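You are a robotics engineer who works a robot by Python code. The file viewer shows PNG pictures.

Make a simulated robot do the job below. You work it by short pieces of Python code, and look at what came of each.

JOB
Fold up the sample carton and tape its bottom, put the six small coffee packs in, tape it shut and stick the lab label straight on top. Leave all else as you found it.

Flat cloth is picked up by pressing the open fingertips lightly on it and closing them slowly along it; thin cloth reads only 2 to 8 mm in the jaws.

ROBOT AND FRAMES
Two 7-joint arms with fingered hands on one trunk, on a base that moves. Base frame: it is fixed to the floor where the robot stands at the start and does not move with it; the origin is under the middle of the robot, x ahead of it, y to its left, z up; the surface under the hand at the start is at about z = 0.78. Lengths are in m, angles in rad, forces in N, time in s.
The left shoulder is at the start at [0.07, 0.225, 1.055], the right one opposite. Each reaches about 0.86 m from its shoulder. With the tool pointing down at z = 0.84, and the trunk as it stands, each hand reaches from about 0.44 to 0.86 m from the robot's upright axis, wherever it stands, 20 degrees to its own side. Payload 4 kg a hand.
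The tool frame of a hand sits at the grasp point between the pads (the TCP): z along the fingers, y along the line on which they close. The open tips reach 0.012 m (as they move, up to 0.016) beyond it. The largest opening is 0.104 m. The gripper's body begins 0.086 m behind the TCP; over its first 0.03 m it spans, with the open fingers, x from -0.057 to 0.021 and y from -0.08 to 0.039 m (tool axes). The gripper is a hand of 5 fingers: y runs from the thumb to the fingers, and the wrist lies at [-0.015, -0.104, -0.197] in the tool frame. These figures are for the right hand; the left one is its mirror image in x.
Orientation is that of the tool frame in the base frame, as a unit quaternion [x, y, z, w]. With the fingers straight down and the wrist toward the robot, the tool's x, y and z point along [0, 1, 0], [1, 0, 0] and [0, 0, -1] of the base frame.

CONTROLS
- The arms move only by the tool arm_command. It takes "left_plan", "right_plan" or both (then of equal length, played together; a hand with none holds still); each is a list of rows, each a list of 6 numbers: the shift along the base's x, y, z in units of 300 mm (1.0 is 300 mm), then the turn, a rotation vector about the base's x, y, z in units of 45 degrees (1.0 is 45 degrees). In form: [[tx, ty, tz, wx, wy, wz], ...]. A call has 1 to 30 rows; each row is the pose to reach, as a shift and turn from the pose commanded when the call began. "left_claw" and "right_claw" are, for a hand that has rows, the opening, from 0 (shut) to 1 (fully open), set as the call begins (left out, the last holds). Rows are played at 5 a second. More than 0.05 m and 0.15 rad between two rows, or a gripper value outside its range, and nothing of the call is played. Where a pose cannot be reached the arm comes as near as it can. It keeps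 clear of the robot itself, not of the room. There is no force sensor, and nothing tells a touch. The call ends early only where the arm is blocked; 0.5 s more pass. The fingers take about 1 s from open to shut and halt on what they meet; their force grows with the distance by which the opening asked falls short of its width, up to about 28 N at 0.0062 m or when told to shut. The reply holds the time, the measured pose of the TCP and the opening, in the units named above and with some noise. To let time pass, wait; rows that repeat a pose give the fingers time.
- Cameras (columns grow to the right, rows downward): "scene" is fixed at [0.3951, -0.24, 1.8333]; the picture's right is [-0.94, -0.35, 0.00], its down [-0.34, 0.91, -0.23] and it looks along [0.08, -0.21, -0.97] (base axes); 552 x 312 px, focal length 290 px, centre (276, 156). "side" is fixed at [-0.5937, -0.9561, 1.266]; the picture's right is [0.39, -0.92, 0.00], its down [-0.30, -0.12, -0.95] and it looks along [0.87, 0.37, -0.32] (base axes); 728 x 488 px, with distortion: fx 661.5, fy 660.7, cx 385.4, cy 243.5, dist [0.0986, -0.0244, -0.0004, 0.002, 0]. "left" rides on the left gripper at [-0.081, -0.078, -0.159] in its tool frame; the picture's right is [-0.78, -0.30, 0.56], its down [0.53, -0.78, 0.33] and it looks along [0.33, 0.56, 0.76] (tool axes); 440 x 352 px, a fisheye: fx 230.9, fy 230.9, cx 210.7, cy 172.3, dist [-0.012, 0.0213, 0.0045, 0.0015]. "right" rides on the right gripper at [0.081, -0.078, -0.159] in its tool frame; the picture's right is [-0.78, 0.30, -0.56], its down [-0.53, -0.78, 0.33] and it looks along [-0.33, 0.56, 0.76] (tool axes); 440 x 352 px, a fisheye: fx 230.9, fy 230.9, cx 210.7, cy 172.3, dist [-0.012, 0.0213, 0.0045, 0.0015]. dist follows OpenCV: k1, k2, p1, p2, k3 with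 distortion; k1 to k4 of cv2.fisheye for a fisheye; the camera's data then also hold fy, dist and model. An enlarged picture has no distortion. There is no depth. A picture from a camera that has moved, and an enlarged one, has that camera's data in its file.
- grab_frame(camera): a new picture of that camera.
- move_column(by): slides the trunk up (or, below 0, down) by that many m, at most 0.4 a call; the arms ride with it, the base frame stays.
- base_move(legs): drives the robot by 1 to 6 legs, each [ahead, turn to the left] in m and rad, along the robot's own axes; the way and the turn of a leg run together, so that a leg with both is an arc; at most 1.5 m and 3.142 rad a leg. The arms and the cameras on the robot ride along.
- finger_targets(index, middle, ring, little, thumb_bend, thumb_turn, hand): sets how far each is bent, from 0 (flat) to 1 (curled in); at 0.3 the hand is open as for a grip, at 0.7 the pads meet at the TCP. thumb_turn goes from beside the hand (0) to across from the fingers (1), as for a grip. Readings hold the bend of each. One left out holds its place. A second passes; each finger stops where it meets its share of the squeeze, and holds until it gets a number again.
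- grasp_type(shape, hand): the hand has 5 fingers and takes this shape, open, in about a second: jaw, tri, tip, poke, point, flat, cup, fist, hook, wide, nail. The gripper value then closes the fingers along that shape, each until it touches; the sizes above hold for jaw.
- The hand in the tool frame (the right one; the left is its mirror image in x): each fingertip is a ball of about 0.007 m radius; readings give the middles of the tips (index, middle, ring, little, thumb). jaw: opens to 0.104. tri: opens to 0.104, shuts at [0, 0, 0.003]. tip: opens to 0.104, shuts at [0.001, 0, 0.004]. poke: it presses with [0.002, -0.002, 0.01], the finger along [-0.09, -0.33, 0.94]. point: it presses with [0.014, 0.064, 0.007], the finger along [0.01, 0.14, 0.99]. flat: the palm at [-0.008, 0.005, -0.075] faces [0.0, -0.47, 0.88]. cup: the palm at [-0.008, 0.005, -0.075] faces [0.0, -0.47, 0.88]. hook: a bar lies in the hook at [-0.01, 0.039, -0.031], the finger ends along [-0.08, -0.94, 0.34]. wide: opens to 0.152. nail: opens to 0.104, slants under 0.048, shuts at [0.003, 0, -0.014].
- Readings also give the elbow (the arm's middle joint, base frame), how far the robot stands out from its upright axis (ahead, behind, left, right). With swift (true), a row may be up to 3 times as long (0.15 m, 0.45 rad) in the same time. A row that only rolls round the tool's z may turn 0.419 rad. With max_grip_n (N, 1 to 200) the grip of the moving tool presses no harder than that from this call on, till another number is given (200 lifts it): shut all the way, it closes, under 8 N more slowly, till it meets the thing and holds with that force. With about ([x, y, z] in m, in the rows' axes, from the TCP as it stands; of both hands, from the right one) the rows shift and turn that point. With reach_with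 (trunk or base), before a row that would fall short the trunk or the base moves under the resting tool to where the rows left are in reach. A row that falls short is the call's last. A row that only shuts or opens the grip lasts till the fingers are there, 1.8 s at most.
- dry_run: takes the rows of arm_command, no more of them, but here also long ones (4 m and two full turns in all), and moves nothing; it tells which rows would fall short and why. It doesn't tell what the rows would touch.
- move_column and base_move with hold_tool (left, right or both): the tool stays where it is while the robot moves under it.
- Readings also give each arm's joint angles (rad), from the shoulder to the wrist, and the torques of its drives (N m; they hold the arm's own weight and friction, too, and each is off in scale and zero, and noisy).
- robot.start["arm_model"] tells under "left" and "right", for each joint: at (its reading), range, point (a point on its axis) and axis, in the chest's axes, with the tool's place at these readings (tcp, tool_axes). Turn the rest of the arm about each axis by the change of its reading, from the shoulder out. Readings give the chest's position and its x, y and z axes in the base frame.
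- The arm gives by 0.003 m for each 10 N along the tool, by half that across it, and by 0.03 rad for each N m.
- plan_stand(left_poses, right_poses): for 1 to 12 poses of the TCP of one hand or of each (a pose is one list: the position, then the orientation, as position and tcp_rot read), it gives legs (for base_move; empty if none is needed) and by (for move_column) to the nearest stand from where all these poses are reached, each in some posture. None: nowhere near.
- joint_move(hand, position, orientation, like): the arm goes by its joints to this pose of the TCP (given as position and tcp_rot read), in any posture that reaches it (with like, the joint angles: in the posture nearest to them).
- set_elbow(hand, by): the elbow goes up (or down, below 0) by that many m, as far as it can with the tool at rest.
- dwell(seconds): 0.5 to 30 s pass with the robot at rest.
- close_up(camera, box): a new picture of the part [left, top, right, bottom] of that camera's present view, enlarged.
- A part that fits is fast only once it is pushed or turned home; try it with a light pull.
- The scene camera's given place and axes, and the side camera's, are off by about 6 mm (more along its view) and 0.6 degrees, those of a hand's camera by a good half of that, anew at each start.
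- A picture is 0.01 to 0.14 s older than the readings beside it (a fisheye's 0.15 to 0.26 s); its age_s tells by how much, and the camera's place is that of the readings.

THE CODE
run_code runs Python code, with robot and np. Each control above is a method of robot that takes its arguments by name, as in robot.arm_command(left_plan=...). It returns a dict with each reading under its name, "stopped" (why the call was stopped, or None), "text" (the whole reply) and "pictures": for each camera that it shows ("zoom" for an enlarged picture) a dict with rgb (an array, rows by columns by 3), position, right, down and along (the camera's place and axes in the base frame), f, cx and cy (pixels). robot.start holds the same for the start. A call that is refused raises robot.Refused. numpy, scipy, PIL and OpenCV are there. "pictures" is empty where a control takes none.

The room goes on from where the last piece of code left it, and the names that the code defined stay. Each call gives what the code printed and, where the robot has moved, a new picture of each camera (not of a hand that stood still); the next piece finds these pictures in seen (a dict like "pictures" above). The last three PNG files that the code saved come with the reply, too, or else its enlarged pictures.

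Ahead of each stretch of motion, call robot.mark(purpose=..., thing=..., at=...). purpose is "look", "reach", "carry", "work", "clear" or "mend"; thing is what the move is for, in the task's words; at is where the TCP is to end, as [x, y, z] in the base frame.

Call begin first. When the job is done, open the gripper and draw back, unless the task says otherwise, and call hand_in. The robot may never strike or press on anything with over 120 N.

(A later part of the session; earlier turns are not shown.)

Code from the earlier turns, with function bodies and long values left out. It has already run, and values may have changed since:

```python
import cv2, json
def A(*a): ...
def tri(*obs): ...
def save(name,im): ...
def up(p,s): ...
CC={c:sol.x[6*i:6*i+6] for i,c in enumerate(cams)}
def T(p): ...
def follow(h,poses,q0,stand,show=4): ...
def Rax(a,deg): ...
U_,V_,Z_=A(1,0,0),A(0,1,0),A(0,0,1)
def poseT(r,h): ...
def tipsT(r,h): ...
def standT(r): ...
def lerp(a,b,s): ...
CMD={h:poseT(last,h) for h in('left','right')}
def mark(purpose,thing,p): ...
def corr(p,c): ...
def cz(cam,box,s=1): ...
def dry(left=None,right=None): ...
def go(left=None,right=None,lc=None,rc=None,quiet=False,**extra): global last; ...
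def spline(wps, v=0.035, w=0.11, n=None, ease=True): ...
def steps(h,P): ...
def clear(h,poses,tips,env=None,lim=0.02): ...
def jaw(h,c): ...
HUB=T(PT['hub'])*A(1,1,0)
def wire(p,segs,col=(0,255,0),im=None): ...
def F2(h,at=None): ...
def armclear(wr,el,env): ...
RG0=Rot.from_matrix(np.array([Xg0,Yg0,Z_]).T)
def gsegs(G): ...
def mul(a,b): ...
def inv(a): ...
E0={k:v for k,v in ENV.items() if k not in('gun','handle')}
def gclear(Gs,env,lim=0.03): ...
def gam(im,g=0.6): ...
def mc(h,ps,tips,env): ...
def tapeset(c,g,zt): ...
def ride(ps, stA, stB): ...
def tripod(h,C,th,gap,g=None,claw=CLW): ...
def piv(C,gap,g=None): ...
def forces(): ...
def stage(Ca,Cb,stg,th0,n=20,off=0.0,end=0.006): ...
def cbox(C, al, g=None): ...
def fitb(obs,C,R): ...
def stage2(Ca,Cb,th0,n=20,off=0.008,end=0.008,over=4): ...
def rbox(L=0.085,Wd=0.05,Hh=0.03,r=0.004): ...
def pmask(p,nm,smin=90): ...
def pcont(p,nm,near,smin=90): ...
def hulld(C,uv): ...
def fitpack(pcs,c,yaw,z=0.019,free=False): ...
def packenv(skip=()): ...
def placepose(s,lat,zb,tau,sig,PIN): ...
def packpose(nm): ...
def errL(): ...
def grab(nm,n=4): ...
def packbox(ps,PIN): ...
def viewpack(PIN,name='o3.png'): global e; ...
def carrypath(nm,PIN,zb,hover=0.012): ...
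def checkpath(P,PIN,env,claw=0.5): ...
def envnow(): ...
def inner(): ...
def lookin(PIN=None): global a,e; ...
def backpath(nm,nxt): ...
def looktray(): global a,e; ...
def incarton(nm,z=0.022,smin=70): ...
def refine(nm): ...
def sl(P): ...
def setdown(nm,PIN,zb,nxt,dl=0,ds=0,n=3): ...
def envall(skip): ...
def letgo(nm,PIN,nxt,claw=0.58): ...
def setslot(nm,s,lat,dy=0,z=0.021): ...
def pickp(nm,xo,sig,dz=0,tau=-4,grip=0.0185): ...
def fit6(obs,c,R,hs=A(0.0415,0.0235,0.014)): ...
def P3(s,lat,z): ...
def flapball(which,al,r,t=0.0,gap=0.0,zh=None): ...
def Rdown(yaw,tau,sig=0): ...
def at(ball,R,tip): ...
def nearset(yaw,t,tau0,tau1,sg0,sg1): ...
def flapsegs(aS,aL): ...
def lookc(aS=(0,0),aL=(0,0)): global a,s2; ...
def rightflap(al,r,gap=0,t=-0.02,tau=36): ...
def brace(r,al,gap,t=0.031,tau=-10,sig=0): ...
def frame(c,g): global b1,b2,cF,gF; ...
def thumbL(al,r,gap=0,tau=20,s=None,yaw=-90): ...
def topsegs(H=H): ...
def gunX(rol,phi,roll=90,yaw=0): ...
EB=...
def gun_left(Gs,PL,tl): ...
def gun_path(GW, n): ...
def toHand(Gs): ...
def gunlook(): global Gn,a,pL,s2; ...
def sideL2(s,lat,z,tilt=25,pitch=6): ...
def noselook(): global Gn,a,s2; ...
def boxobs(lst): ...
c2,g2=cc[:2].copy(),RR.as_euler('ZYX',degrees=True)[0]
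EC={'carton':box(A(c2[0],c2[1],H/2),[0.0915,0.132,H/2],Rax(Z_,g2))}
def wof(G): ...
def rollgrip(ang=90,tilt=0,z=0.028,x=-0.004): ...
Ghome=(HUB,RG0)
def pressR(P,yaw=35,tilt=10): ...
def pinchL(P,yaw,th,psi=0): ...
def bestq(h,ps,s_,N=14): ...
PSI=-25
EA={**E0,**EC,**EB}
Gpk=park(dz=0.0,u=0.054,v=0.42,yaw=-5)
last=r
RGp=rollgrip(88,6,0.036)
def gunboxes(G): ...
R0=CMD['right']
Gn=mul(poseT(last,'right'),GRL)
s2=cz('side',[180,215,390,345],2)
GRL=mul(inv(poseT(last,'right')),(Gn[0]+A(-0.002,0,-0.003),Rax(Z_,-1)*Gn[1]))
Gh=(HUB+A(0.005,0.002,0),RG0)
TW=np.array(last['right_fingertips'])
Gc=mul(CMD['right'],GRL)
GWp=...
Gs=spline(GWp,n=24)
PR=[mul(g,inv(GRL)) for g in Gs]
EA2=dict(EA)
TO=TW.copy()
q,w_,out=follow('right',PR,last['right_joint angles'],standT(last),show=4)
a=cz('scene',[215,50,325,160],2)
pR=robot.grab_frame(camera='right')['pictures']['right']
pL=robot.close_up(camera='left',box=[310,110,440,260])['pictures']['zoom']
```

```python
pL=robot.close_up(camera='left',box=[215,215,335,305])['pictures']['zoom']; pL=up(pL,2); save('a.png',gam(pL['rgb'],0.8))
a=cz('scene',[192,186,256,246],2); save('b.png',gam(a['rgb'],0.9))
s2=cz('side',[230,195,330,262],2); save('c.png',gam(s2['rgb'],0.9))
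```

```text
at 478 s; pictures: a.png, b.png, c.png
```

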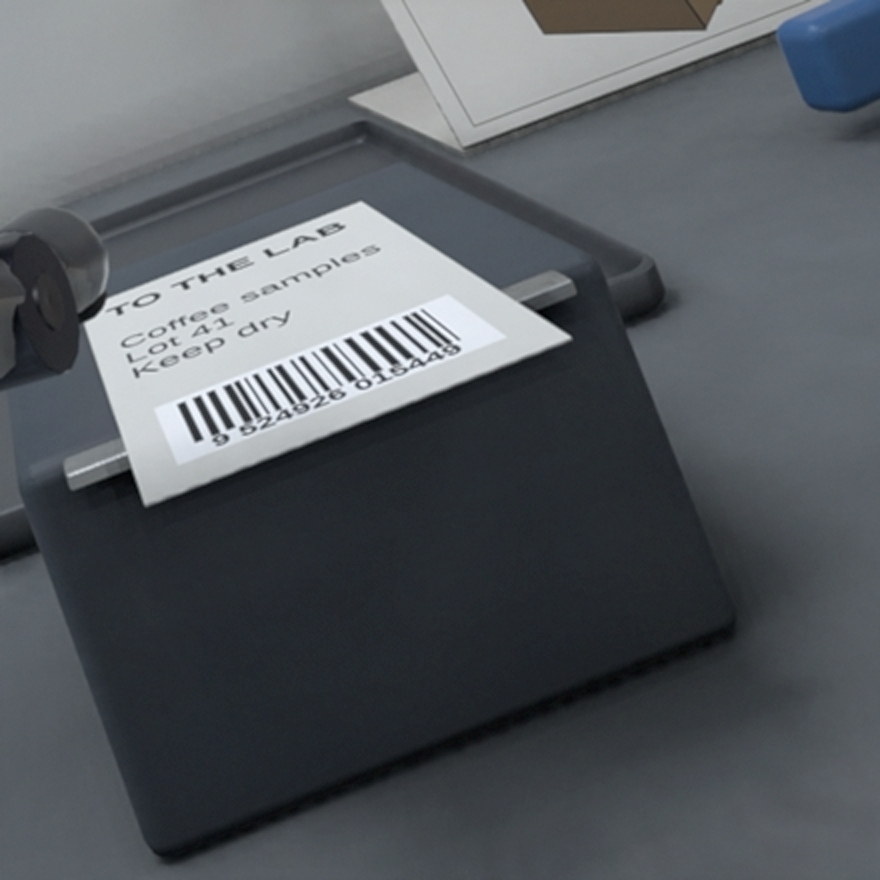

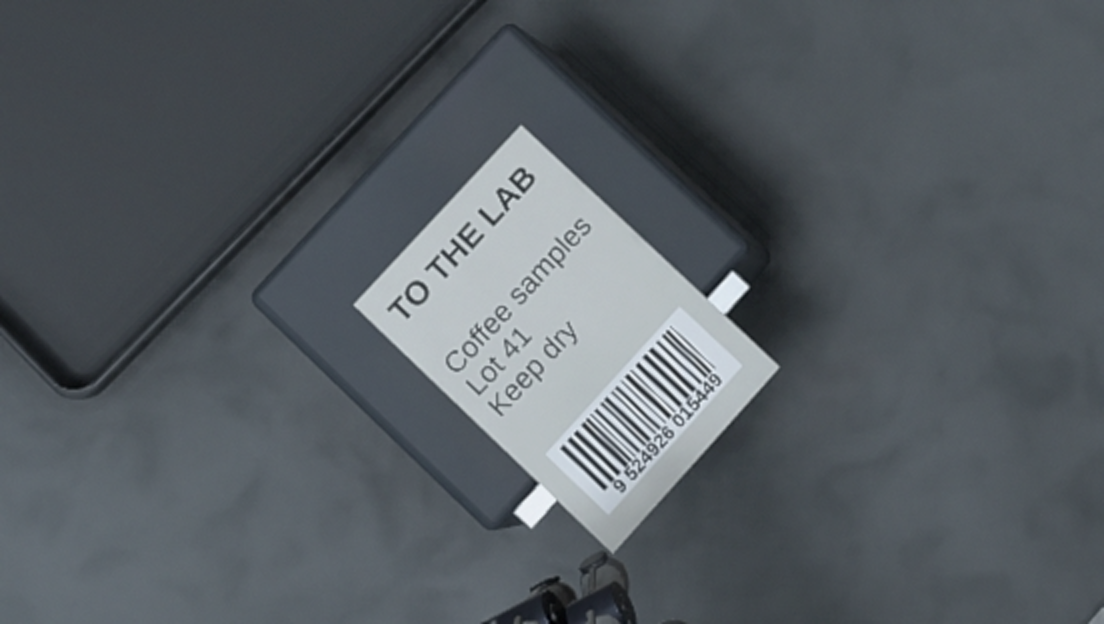

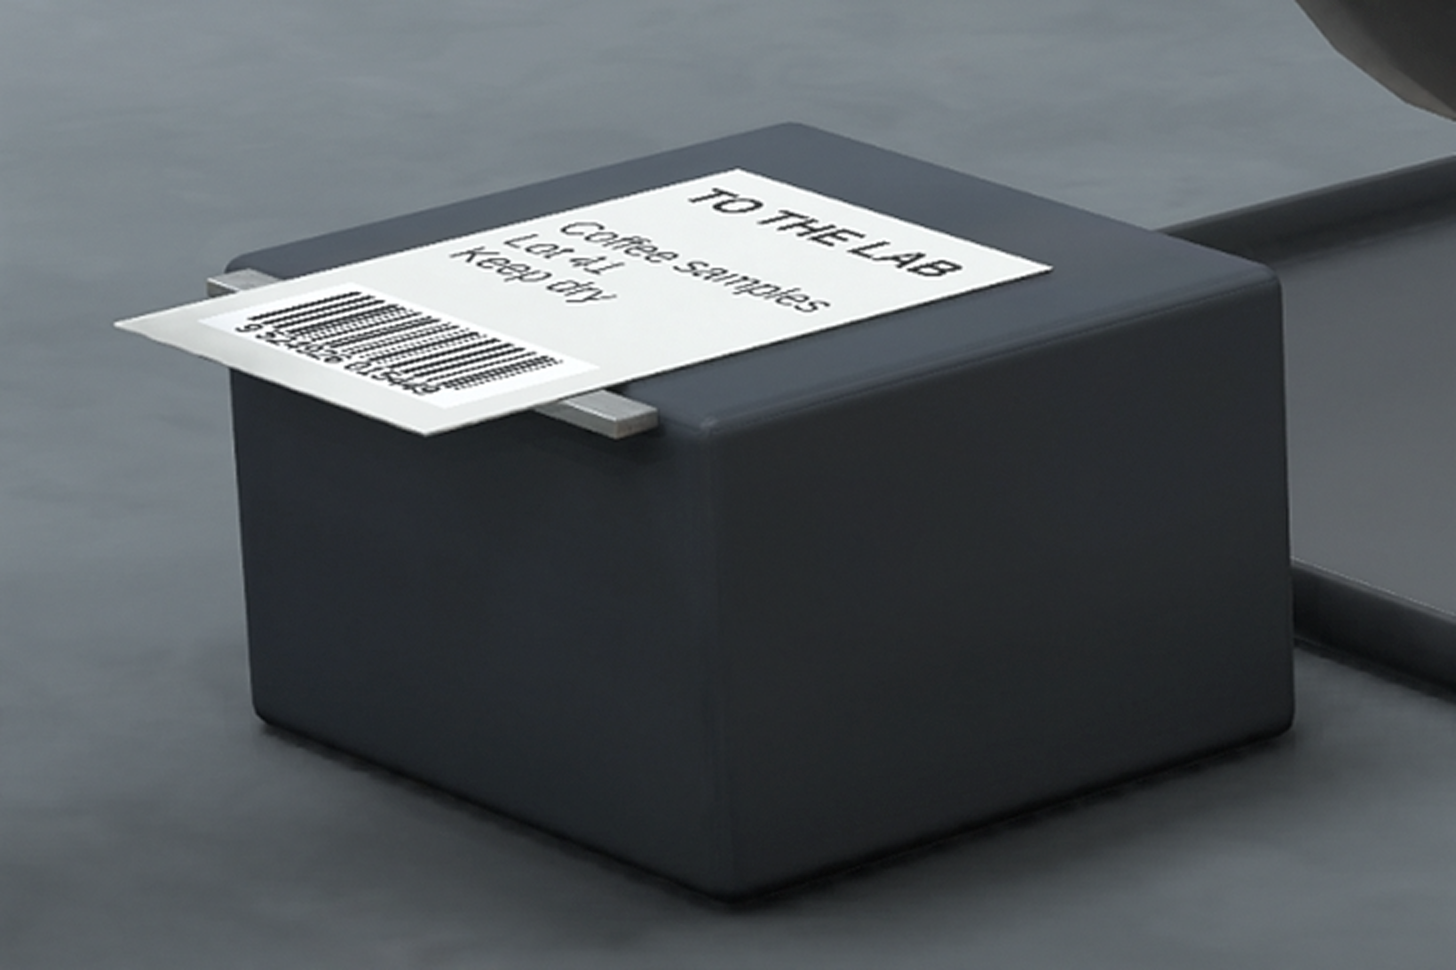

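```python
print(CC.keys())
pLc=corr(pL,CC['left']) if 'left' in CC else pL
pts={'FL':((354,304),(738,168),None),'FR':((521,125),(1052,270),(362,201)),'NL':((613,553),(113,324),(145,506)),'NR':((779,367),(425,434),(573,338)),'barR':((750,287),(616,422),(574,279)),'barL':((531,530),(207,278),(68,476))}
LB={}
for k,(u1,u2,u3) in pts.items():
    X,e=tri((a,*u1),(s2,*u2)); LB[k]=T(X); o=[k,T(X).round(4),e]
    if u3: X2,e2=tri((a,*u1),(pLc,*u3)); o+=[T(X2).round(4),e2]
    print(*o)
for th in(8,12,15,18):
    Pp=pinchL((0.136,0.629,0.0745),0,th,PSI); print(th,mc('left',Pp,jaw('left',0.25),{'table':E0['table']}),mc('left',Pp,jaw('left',0.25),{'disp':E0['disp']}),mc('left',Pp,jaw('left',0.25),EB))
print(last['left_fingertips'])
```

```text
dict_keys(['scene', 'side', 'left', 'right'])
FL [0.2404 0.6685 0.0746] [0.0001, 0.0001]
FR [0.242  0.5927 0.0741] [0.0002, 0.0002] [0.2419 0.5926 0.0759] [0.0001, 0.0001]
NL [0.1262 0.6661 0.0745] [0.0001, 0.0001] [0.1261 0.6664 0.0763] [0.0006, 0.0006]
NR [0.128  0.5902 0.0745] [0.0, 0.0] [0.128  0.5904 0.0762] [0.0003, 0.0003]
barR [0.1524 0.5787 0.0734] [0.0001, 0.0001] [0.1521 0.5789 0.0754] [0.0002, 0.0002]
barL [0.1502 0.6786 0.0737] [0.0003, 0.0003] [0.1498 0.6786 0.0757] [0.0002, 0.0002]
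8 (-0.0184, 'table', 'wrist') (0.0093, 'disp', 'thumb') (0.1417, 'column', 'cam')
12 (-0.0092, 'table', 'wrist') (0.0108, 'disp', 'thumb') (0.14, 'column', 'cam')
15 (-0.0016, 'table', 'wrist') (0.0115, 'disp', 'f2') (0.1391, 'column', 'cam')
18 (0.0062, 'table', 'wrist') (0.0106, 'disp', 'f2') (0.1384, 'column', 'cam')
[[-0.0066, 0.0256, 0.0037], [0.0107, 0.0247, 0.004], [0.0275, 0.0251, 0.0004], [0.0415, 0.0286, -0.0121], [-0.0001, -0.026, 0.0027]]
at 478 s; pictures: none, as the robot has not moved
```

```python
R0=CMD['right']; Rdn=(R0[0]+A(0,0,-0.003),R0[1])
Rhov=pressR(P3(0.047,0.035,0.19),g2-10,0)
PR=spline([Rdn,(Rdn[0]+A(0.0,0,0.05),Rdn[1]),(Rdn[0]+A(-0.02,0,0.115),Rax(Z_,8)*Rdn[1]),(A(0.33,0.2,0.185),lerp(Rdn,Rhov,0.5)[1]),Rhov],n=20); print(steps('right',PR))
clear('right',PR,TO,{**EA2,**gunboxes(Gh)},0.02); q,w_,out=follow('right',PR,last['right_joint angles'],standT(last),show=4)
Pp=pinchL((0.138,0.629,0.0755),1.2,18,PSI); Ppre=pinchL((0.100,0.631,0.080),1.2,19,PSI); L0=CMD['left']
PLb=spline([L0,pinchL((0.085,0.64,0.105),1,23,PSI),Ppre,Pp],n=13); print(steps('left',PLb)); clear('left',PLb,jaw('left',0.27),EA,0.015)
q,w_,out=follow('left',PLb,last['left_joint angles'],standT(last),show=4)
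dry(left=[L0]*7+PLb,right=PR)
```

```text
(np.float64(0.0246), 0.083)
right clearance {('carton', 'thumb'): (0.0111, 0), ('roll', 'f0'): (0.0083, 0), ('roll', 'f1'): (0.0085, 0), ('roll', 'f2'): (0.0048, 0), ('roll', 'f3'): (0.0058, 0), ('roll', 'thumb'): (0.0147, 0)}
right 0 err 0.0075 [ 0.88 -0.21 -0.47  0.61 -2.81  0.74  2.98] mrg 0.02 elbow [-0.    0.17  0.27] wrist [0.31 0.19 0.23]
right 4 err 0.0029 [ 0.85 -0.17 -0.45  0.94 -2.8   1.03  2.98] mrg 0.02 elbow [-0.01  0.16  0.27] wrist [0.3  0.18 0.31]
right 8 err 0.0000 [ 0.88  0.02 -0.58  1.2  -2.45  1.24  2.83] mrg 0.18 elbow [-0.02  0.1   0.27] wrist [0.27 0.15 0.36]
right 12 err 0.0000 [ 0.9   0.2  -0.66  1.34 -2.11  1.38  2.59] mrg 0.41 elbow [-0.05  0.05  0.27] wrist [0.24 0.1  0.38]
right 16 err 0.0000 [ 0.96  0.35 -0.79  1.39 -1.82  1.43  2.39] mrg 0.58 elbow [-0.06  0.01  0.29] wrist [0.23 0.08 0.39]
right 19 err 0.0000 [ 1.02  0.42 -0.91  1.42 -1.66  1.43  2.28] mrg 0.58 elbow [-0.07 -0.02  0.31] wrist [0.22 0.07 0.39]
(np.float64(0.0128), 0.026)
left clearance {('label', 'f2'): (0.0106, 12), ('label', 'f1'): (0.011, 12), ('label', 'f0'): (0.013, 12), ('label', 'f3'): (0.0139, 12), ('label', 'thumb'): (0.012, 11), ('table', 'wrist'): (0.0068, 12), ('disp', 'f1'): (0.013, 12), ('disp', 'f2'): (0.0126, 12), ('disp', 'thumb'): (0.0113, 12)}
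left 0 err 0.0000 [-0.65  1.35 -1.04  2.08  1.32  1.75 -0.5 ] mrg 0.26 elbow [-0.03  0.93  0.39] wrist [-0.11  0.76  0.14]
left 4 err 0.0000 [-0.58  1.16 -1.05  1.93  1.22  1.73 -0.54] mrg 0.27 elbow [-0.06  0.92  0.34] wrist [-0.12  0.74  0.09]
left 8 err 0.0000 [-0.54  1.   -0.95  1.74  1.14  1.68 -0.48] mrg 0.33 elbow [-0.08  0.9   0.29] wrist [-0.1   0.72  0.04]
left 12 err 0.0000 [-0.52  0.98 -0.85  1.71  1.15  1.59 -0.43] mrg 0.42 elbow [-0.08  0.89  0.29] wrist [-0.06  0.72  0.03]
right hand would fall short: row 3 (row 3: joint 5, 7 at its end (1 is at the shoulder); short by 0.018 m and 0.017 rad; another posture of the arm reaches the last pose; with reach_with the robot looks for a place from which the rows are in reach)
left fingertips at the last pose, as now bent (base frame): [[0.526, -0.198, 0.879], [0.538, -0.187, 0.877], [0.548, -0.172, 0.877], [0.55, -0.154, 0.881], [0.515, -0.188, 0.83]]
right fingertips at the last pose, as now bent (base frame): [[0.477, -0.594, 0.969], [0.488, -0.608, 0.966], [0.498, -0.623, 0.969], [0.507, -0.636, 0.984], [0.401, -0.69, 0.97]]
at 478 s; pictures: scene, side
```

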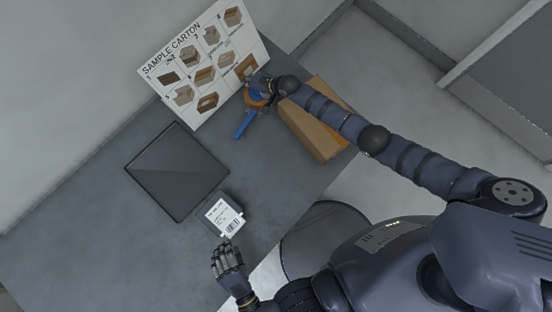

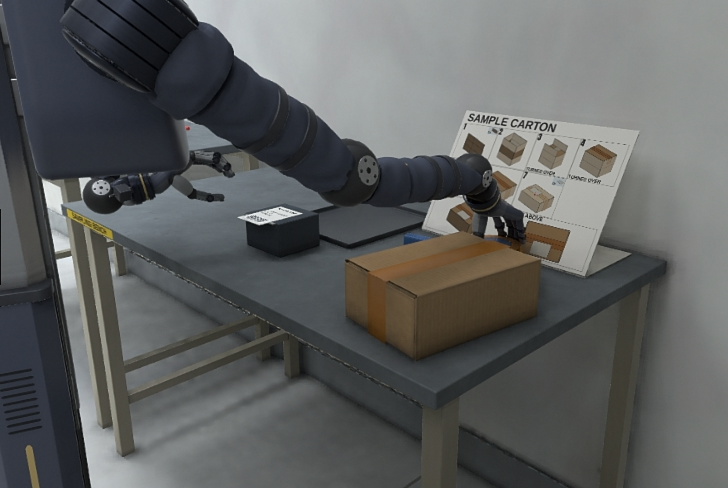

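```python
PR=spline([Rdn,(Rdn[0]+A(0.0,0,0.05),Rax(Z_,15)*Rdn[1]),(Rdn[0]+A(-0.02,0,0.115),Rax(Z_,32)*Rdn[1]),(A(0.33,0.2,0.185),lerp(Rdn,Rhov,0.7)[1]),Rhov],n=20); print(steps('right',PR))
clear('right',PR,TO,{**EA2,**gunboxes(Gh)},0.02); q,w_,out=follow('right',PR,last['right_joint angles'],standT(last),show=4)
dry(right=[Rdn]); dry(left=[L0]*7+PLb,right=PR)
```

```text
(np.float64(0.0257), 0.071)
right clearance {('carton', 'thumb'): (0.0118, 0), ('roll', 'f0'): (0.004, 0), ('roll', 'f1'): (0.0077, 0), ('roll', 'f2'): (0.0018, 0), ('roll', 'f3'): (0.0021, 0), ('roll', 'thumb'): (0.013, 0)}
right 0 err 0.0025 [ 0.88 -0.2  -0.52  0.6  -2.76  0.72  2.98] mrg 0.02 elbow [-0.    0.17  0.27] wrist [0.3  0.19 0.22]
right 4 err 0.0000 [ 0.98 -0.1  -0.73  0.65 -2.37  0.8   2.78] mrg 0.22 elbow [0.01 0.14 0.3 ] wrist [0.31 0.16 0.26]
right 8 err 0.0000 [ 1.08  0.   -0.85  0.76 -2.02  0.97  2.54] mrg 0.40 elbow [0.01 0.1  0.32] wrist [0.32 0.14 0.32]
right 12 err 0.0000 [ 1.1   0.22 -0.95  1.12 -1.84  1.19  2.51] mrg 0.49 elbow [-0.02  0.03  0.33] wrist [0.28 0.11 0.38]
right 16 err 0.0000 [ 1.1   0.39 -1.03  1.32 -1.64  1.28  2.37] mrg 0.63 elbow [-0.05 -0.01  0.33] wrist [0.24 0.08 0.39]
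right 19 err 0.0000 [ 1.12  0.48 -1.1   1.42 -1.52  1.31  2.28] mrg 0.70 elbow [-0.07 -0.03  0.34] wrist [0.22 0.07 0.39]
every row is in reach
right fingertips at the last pose, as now bent (base frame): [[0.693, -0.681, 0.818], [0.686, -0.696, 0.814], [0.676, -0.712, 0.817], [0.667, -0.726, 0.831], [0.574, -0.654, 0.805]]
every row is in reach
left fingertips at the last pose, as now bent (base frame): [[0.526, -0.198, 0.879], [0.538, -0.187, 0.877], [0.548, -0.172, 0.877], [0.55, -0.154, 0.881], [0.515, -0.188, 0.83]]
right fingertips at the last pose, as now bent (base frame): [[0.477, -0.594, 0.969], [0.488, -0.608, 0.966], [0.498, -0.623, 0.969], [0.507, -0.636, 0.984], [0.401, -0.69, 0.97]]
at 478 s; pictures: scene, side
```

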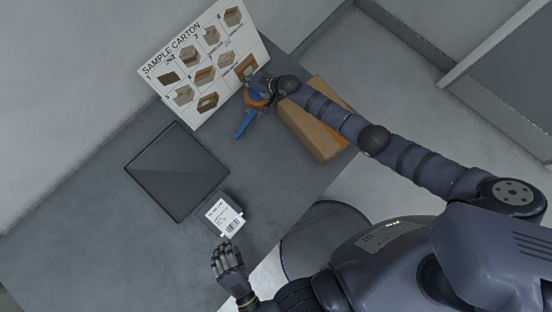

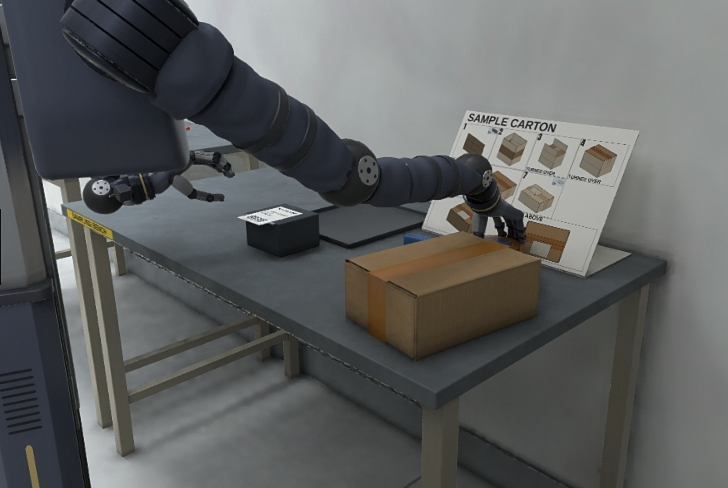

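```python
mark('clear','tape gun',Rhov[0])
go(right=[Rdn],quiet=True)
go(right=[Rdn]*2,rc=0.92,quiet=True); print(last['right_grip_width'],last['right_fingertips'])
assert last['right_grip_width']>0.125
mark('reach','lab label',Pp[0])
go(left=[L0]*7+PLb,right=PR,lc=0.27)
print(tipsT(last,'left').round(4))
pL=robot.close_up(camera='left',box=[150,130,330,290])['pictures']['zoom']; pL=up(pL,2); save('a.png',gam(pL['rgb'],0.7))
s2=cz('side',[190,180,330,275],2); save('b.png',gam(s2['rgb'],0.9))
a=cz('scene',[215,50,345,180],2); save('c.png',wire(a,gsegs(Ghome),im=gam(a['rgb'],0.8)))
```

```text
0.1404 [[0.0071, 0.0756, -0.009], [-0.0102, 0.0766, -0.0079], [-0.028, 0.0767, -0.0107], [-0.0431, 0.0708, -0.0296], [0.0005, -0.0779, -0.0098]]
t 484.5 stopped None stand [-0.252  0.433 -0.382  0.466]
left p [0.1391 0.6293 0.0754] dp [ 1.1  0.3 -0.1] dR [ 0.2  0.1 -0.2] w 0.0276 jaw [0.59, 0.59, 0.59, 0.59, 0.59, 1.0] 
   q [-0.461, 1.012, -0.946, 1.71, 1.189, 1.63, -0.447] tau [-0.61, 10.11, 2.06, 3.53, -0.53, 0.94, -0.12] elbow [-0.07  0.89  0.29]
right p [0.2398 0.1772 0.1901] dp [ 0.7 -0.2  0.1] dR [-0.3 -0.2 -0.1] w 0.1403 wide [0.19, 0.2, 0.18, 0.06, 0.0, 1.0] 
   q [0.956, 0.374, -0.798, 1.417, -1.749, 1.503, 2.269] tau [12.83, -0.31, 7.57, 3.98, 0.66, -0.25, 0.07] elbow [-0.07  0.    0.3 ]
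[[0.147  0.6228 0.0953]
 [0.1528 0.6374 0.0929]
 [0.1567 0.6553 0.0932]
 [0.1514 0.6726 0.0951]
 [0.1347 0.6279 0.0542]]
at 484 s; pictures: scene, right, left, side, a.png, b.png, c.png
```

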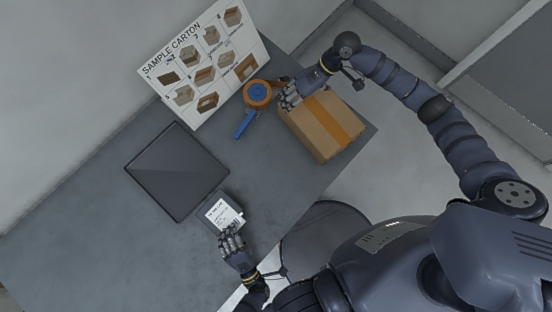

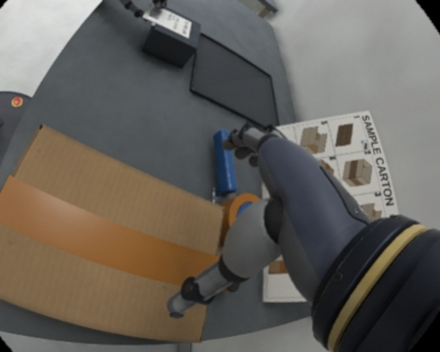

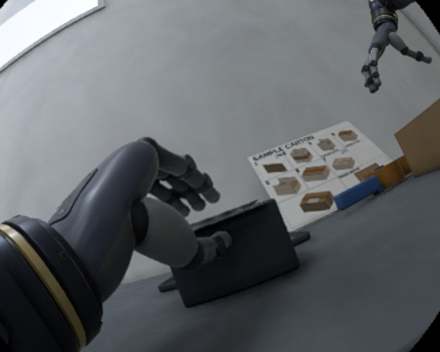

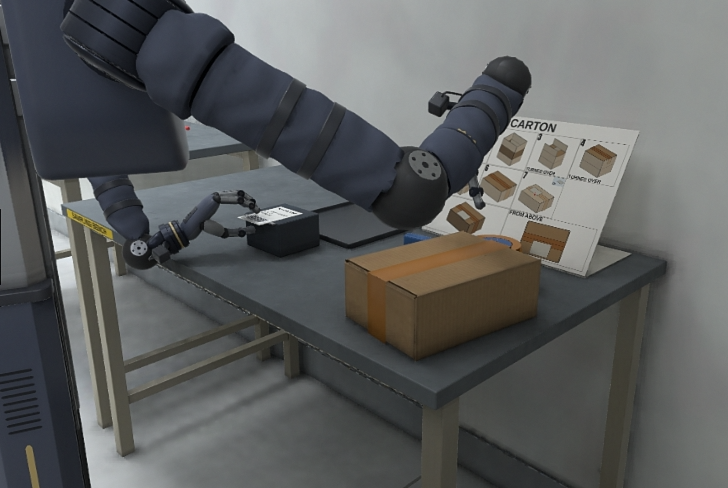

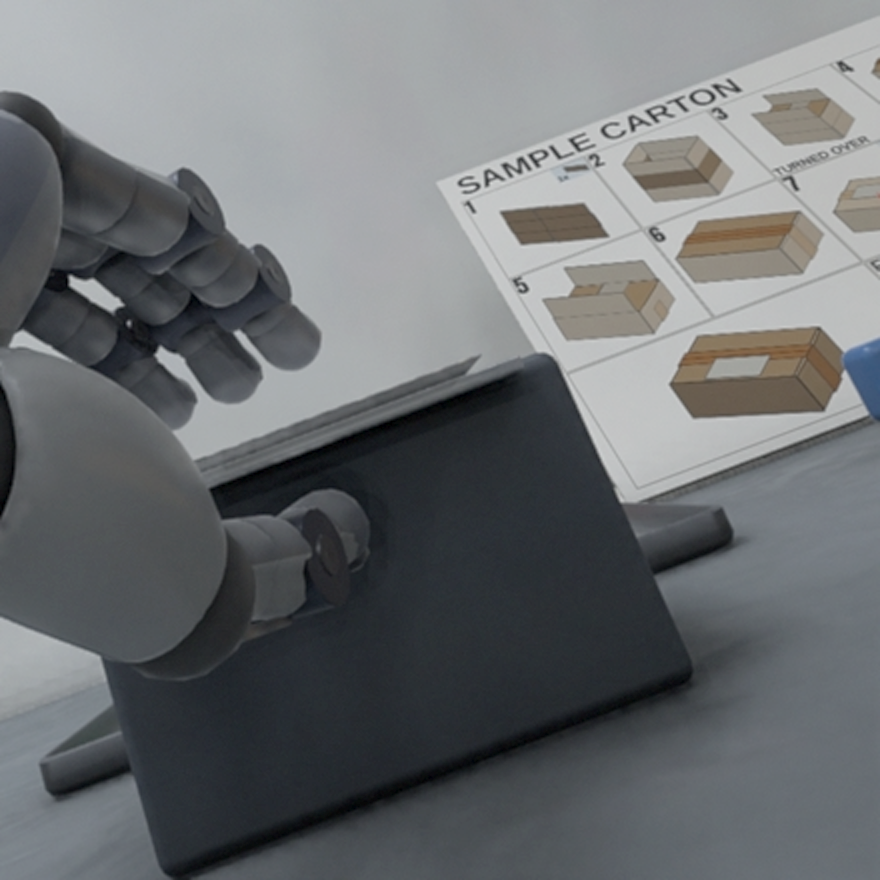

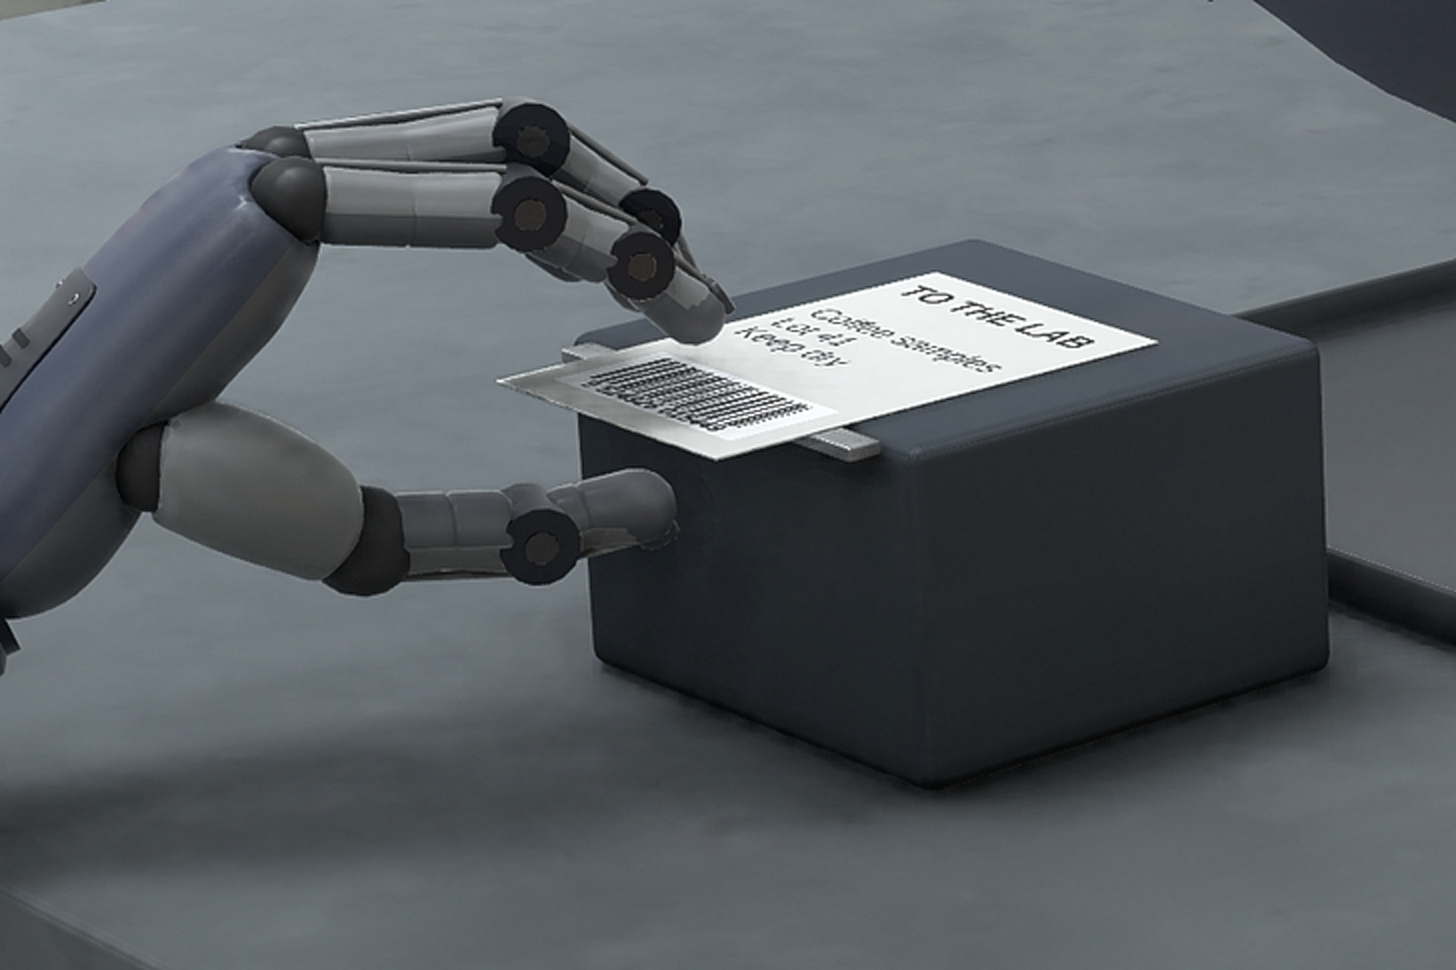

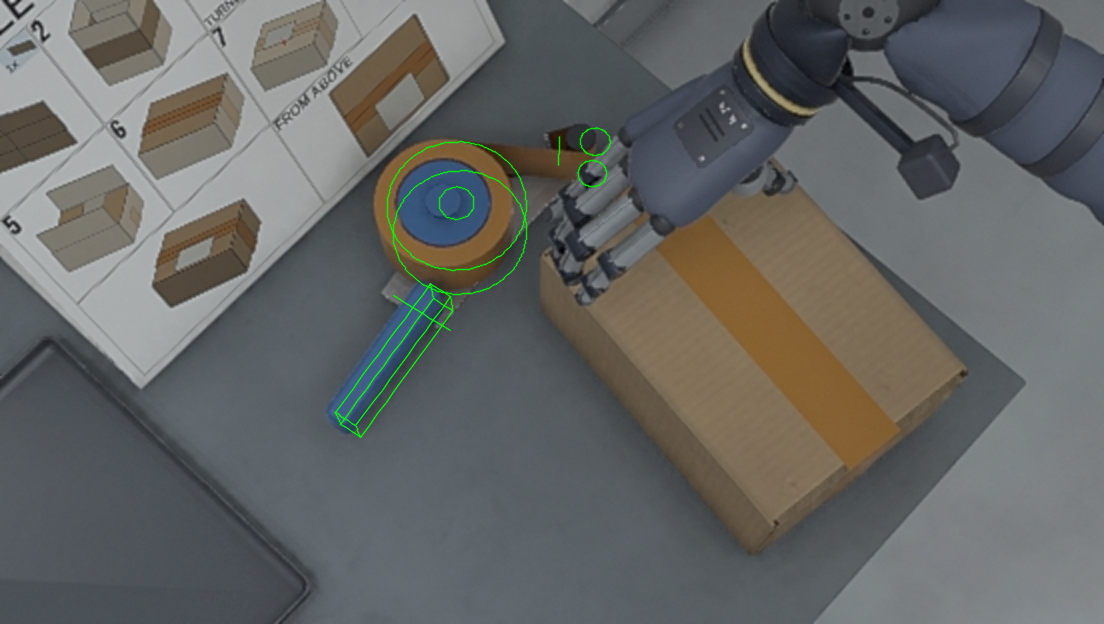

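```python
Pp2=(Pp[0]+A(-0.001,0,0.0005),Pp[1])
go(left=[Pp2]*6,lc=0.0,max_grip_n=8)
print(tipsT(last,'left').round(4)); print(last['left_fingertips'])
pL=robot.close_up(camera='left',box=[150,130,330,290])['pictures']['zoom']; pL=up(pL,2); save('a.png',gam(pL['rgb'],0.7))
s2=cz('side',[190,180,330,275],2); save('b.png',gam(s2['rgb'],0.9))
a=cz('scene',[192,186,266,260],2); save('c.png',gam(a['rgb'],0.9))
```

```text
t 486.2 stopped None stand [-0.252  0.431 -0.382  0.465]
left p [0.1362 0.6285 0.0772] dp [-0.8 -0.5  1.2] dR [ 0.3 -0.2 -0.1] w 0.0009 jaw [0.71, 0.7, 0.69, 0.71, 0.69, 1.0] 
   q [-0.464, 1.016, -0.944, 1.716, 1.187, 1.634, -0.454] tau [-1.57, 10.11, 1.35, 2.94, -0.16, 0.34, 0.05] elbow [-0.07  0.89  0.29]
right p [0.2395 0.177  0.1901] dp [ 0.5 -0.4  0.1] dR [-0.3 -0.2 -0.1] w 0.1403 wide [0.19, 0.2, 0.18, 0.06, 0.0, 1.0] 
   q [0.956, 0.374, -0.798, 1.415, -1.749, 1.503, 2.269] tau [12.4, 0.33, 7.61, 4.2, 0.61, -0.34, 0.05] elbow [-0.07  0.    0.3 ]
[[0.1373 0.6219 0.0812]
 [0.1461 0.6385 0.0799]
 [0.1494 0.6542 0.0808]
 [0.1427 0.6721 0.0777]
 [0.1358 0.6274 0.0689]]
[[-0.0061, 0.0041, 0.0025], [0.0126, 0.0056, 0.0038], [0.0281, 0.0075, 0.0001], [0.0423, 0.0025, -0.0121], [-0.0001, -0.008, 0.0024]]
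at 486 s; pictures: scene, left, side, a.png, b.png, c.png
```

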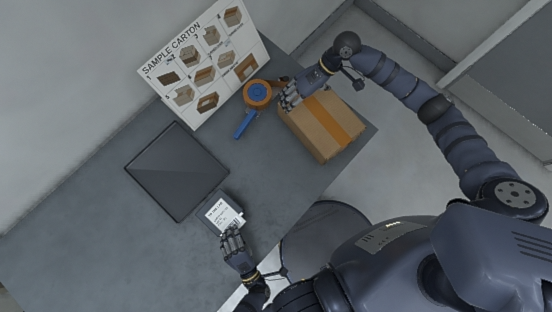

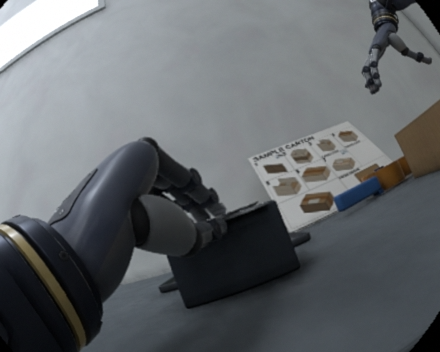

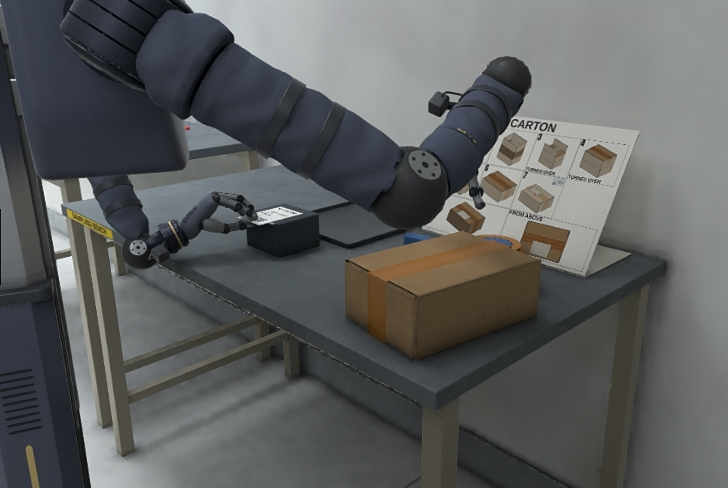

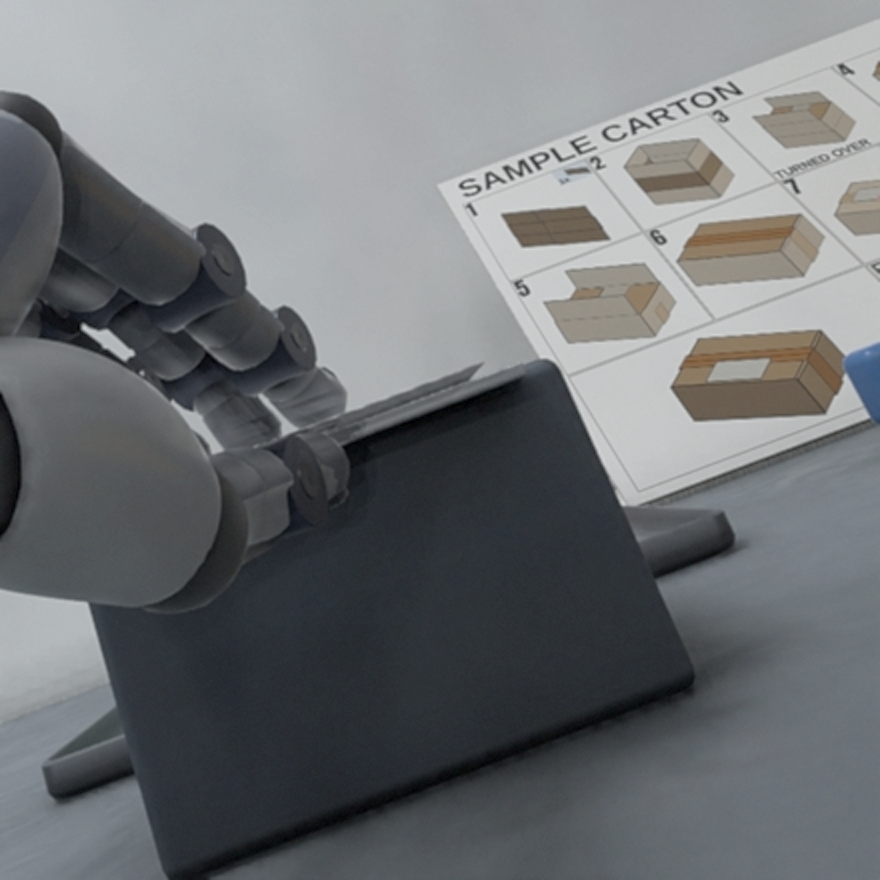

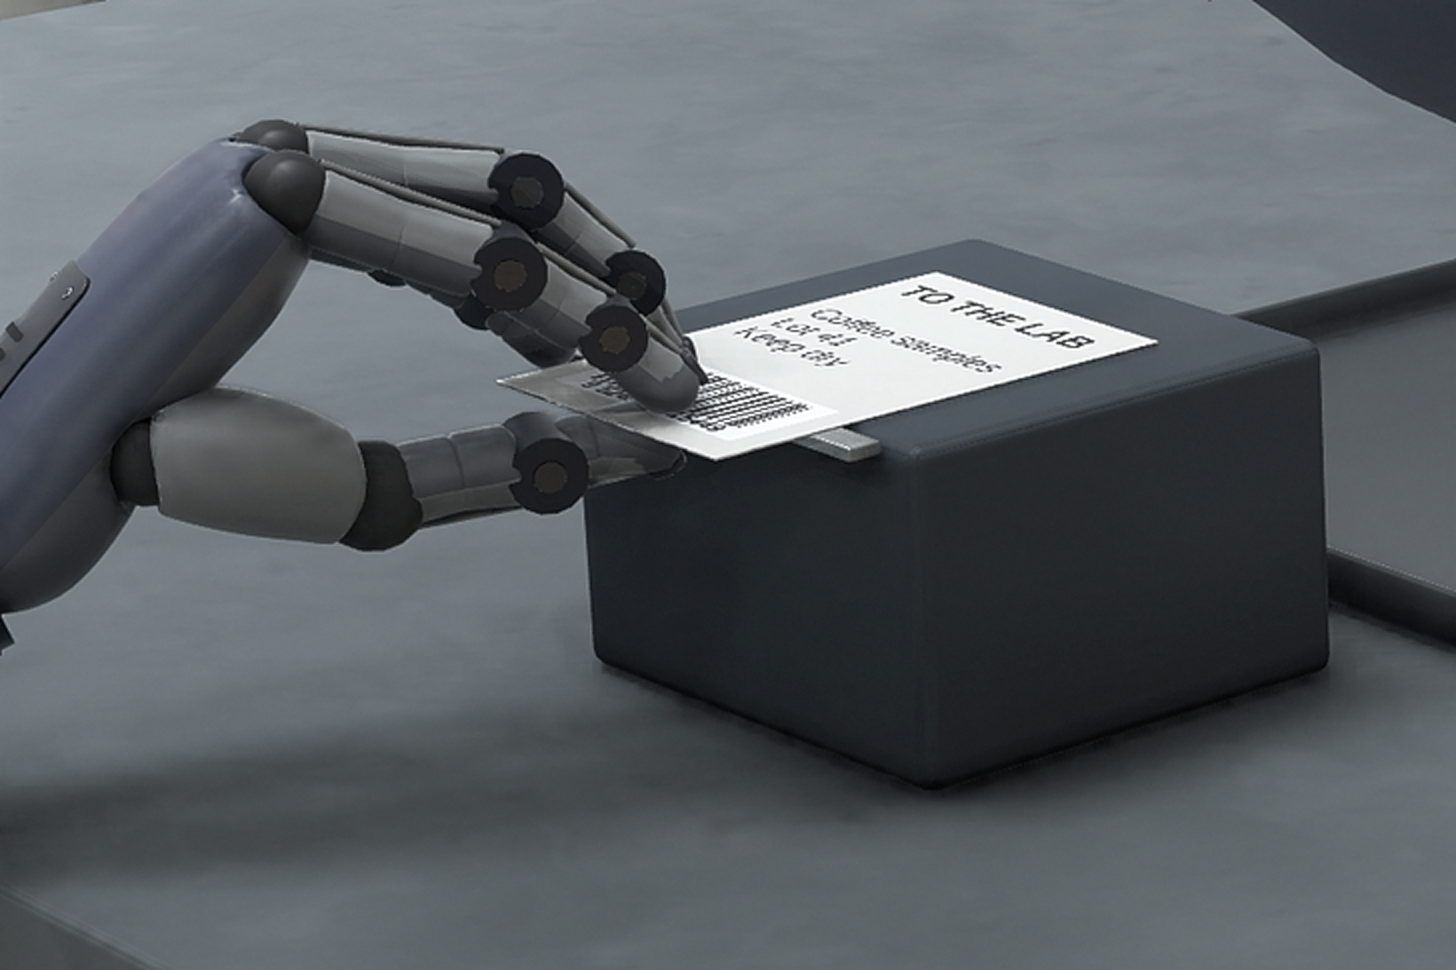

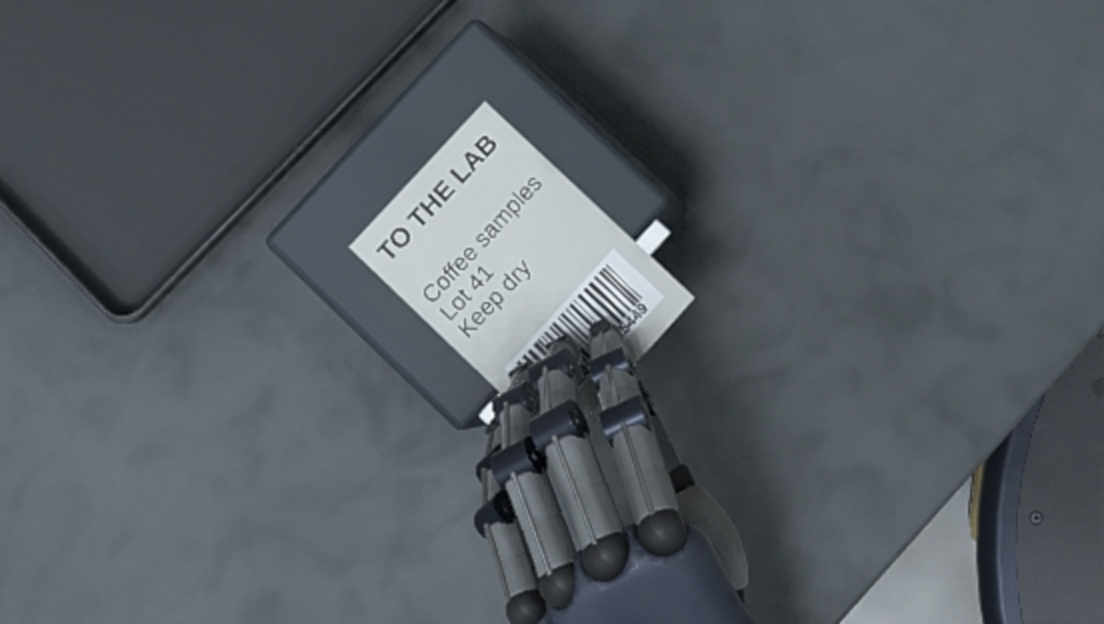

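```python
L0=CMD['left']
PLc=spline([L0,(L0[0]+A(-0.008,0,0.014),L0[1]),(L0[0]+A(-0.016,-0.003,0.045),L0[1]),(L0[0]+A(-0.018,-0.025,0.075),L0[1])],n=10)
mark('carry','lab label',P3(-0.045,0.048,0.142))
go(left=PLc)
print(last['left_fingertips'])
pL=robot.close_up(camera='left',box=[150,130,330,290])['pictures']['zoom']; pL=up(pL,2); save('a.png',gam(pL['rgb'],0.7))
s2=cz('side',[185,145,345,260],2); save('b.png',gam(s2['rgb'],0.9))
a=cz('scene',[197,186,271,260],2); save('c.png',gam(a['rgb'],0.9))
```

```text
t 488.5 stopped None stand [-0.252  0.431 -0.382  0.465]
left p [0.1191 0.6044 0.1517] dp [0.1 0.4 0.7] dR [-0.1 -0.2 -0.2] w 0.0 jaw [0.7, 0.7, 0.7, 0.72, 0.7, 1.0] 
   q [-0.562, 1.138, -0.923, 2.039, 1.189, 1.632, -0.66] tau [-0.55, 9.81, 1.79, 4.23, -0.8, 0.88, 0.01] elbow [-0.06  0.91  0.33]
right p [0.2399 0.1772 0.19  ] dp [ 0.8 -0.2 -0. ] dR [-0.3 -0.2 -0.1] w 0.1403 wide [0.19, 0.2, 0.18, 0.06, 0.0, 1.0] 
   q [0.956, 0.374, -0.798, 1.415, -1.749, 1.503, 2.269] tau [12.43, 0.62, 7.7, 4.18, 0.62, -0.34, 0.06] elbow [-0.07  0.    0.3 ]
[[-0.0054, 0.004, 0.0035], [0.0126, 0.0052, 0.004], [0.0275, 0.0078, 0.0003], [0.0422, 0.0015, -0.0122], [0.0003, -0.0074, 0.0018]]
at 489 s; pictures: scene, left, side, a.png, b.png, c.png
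```

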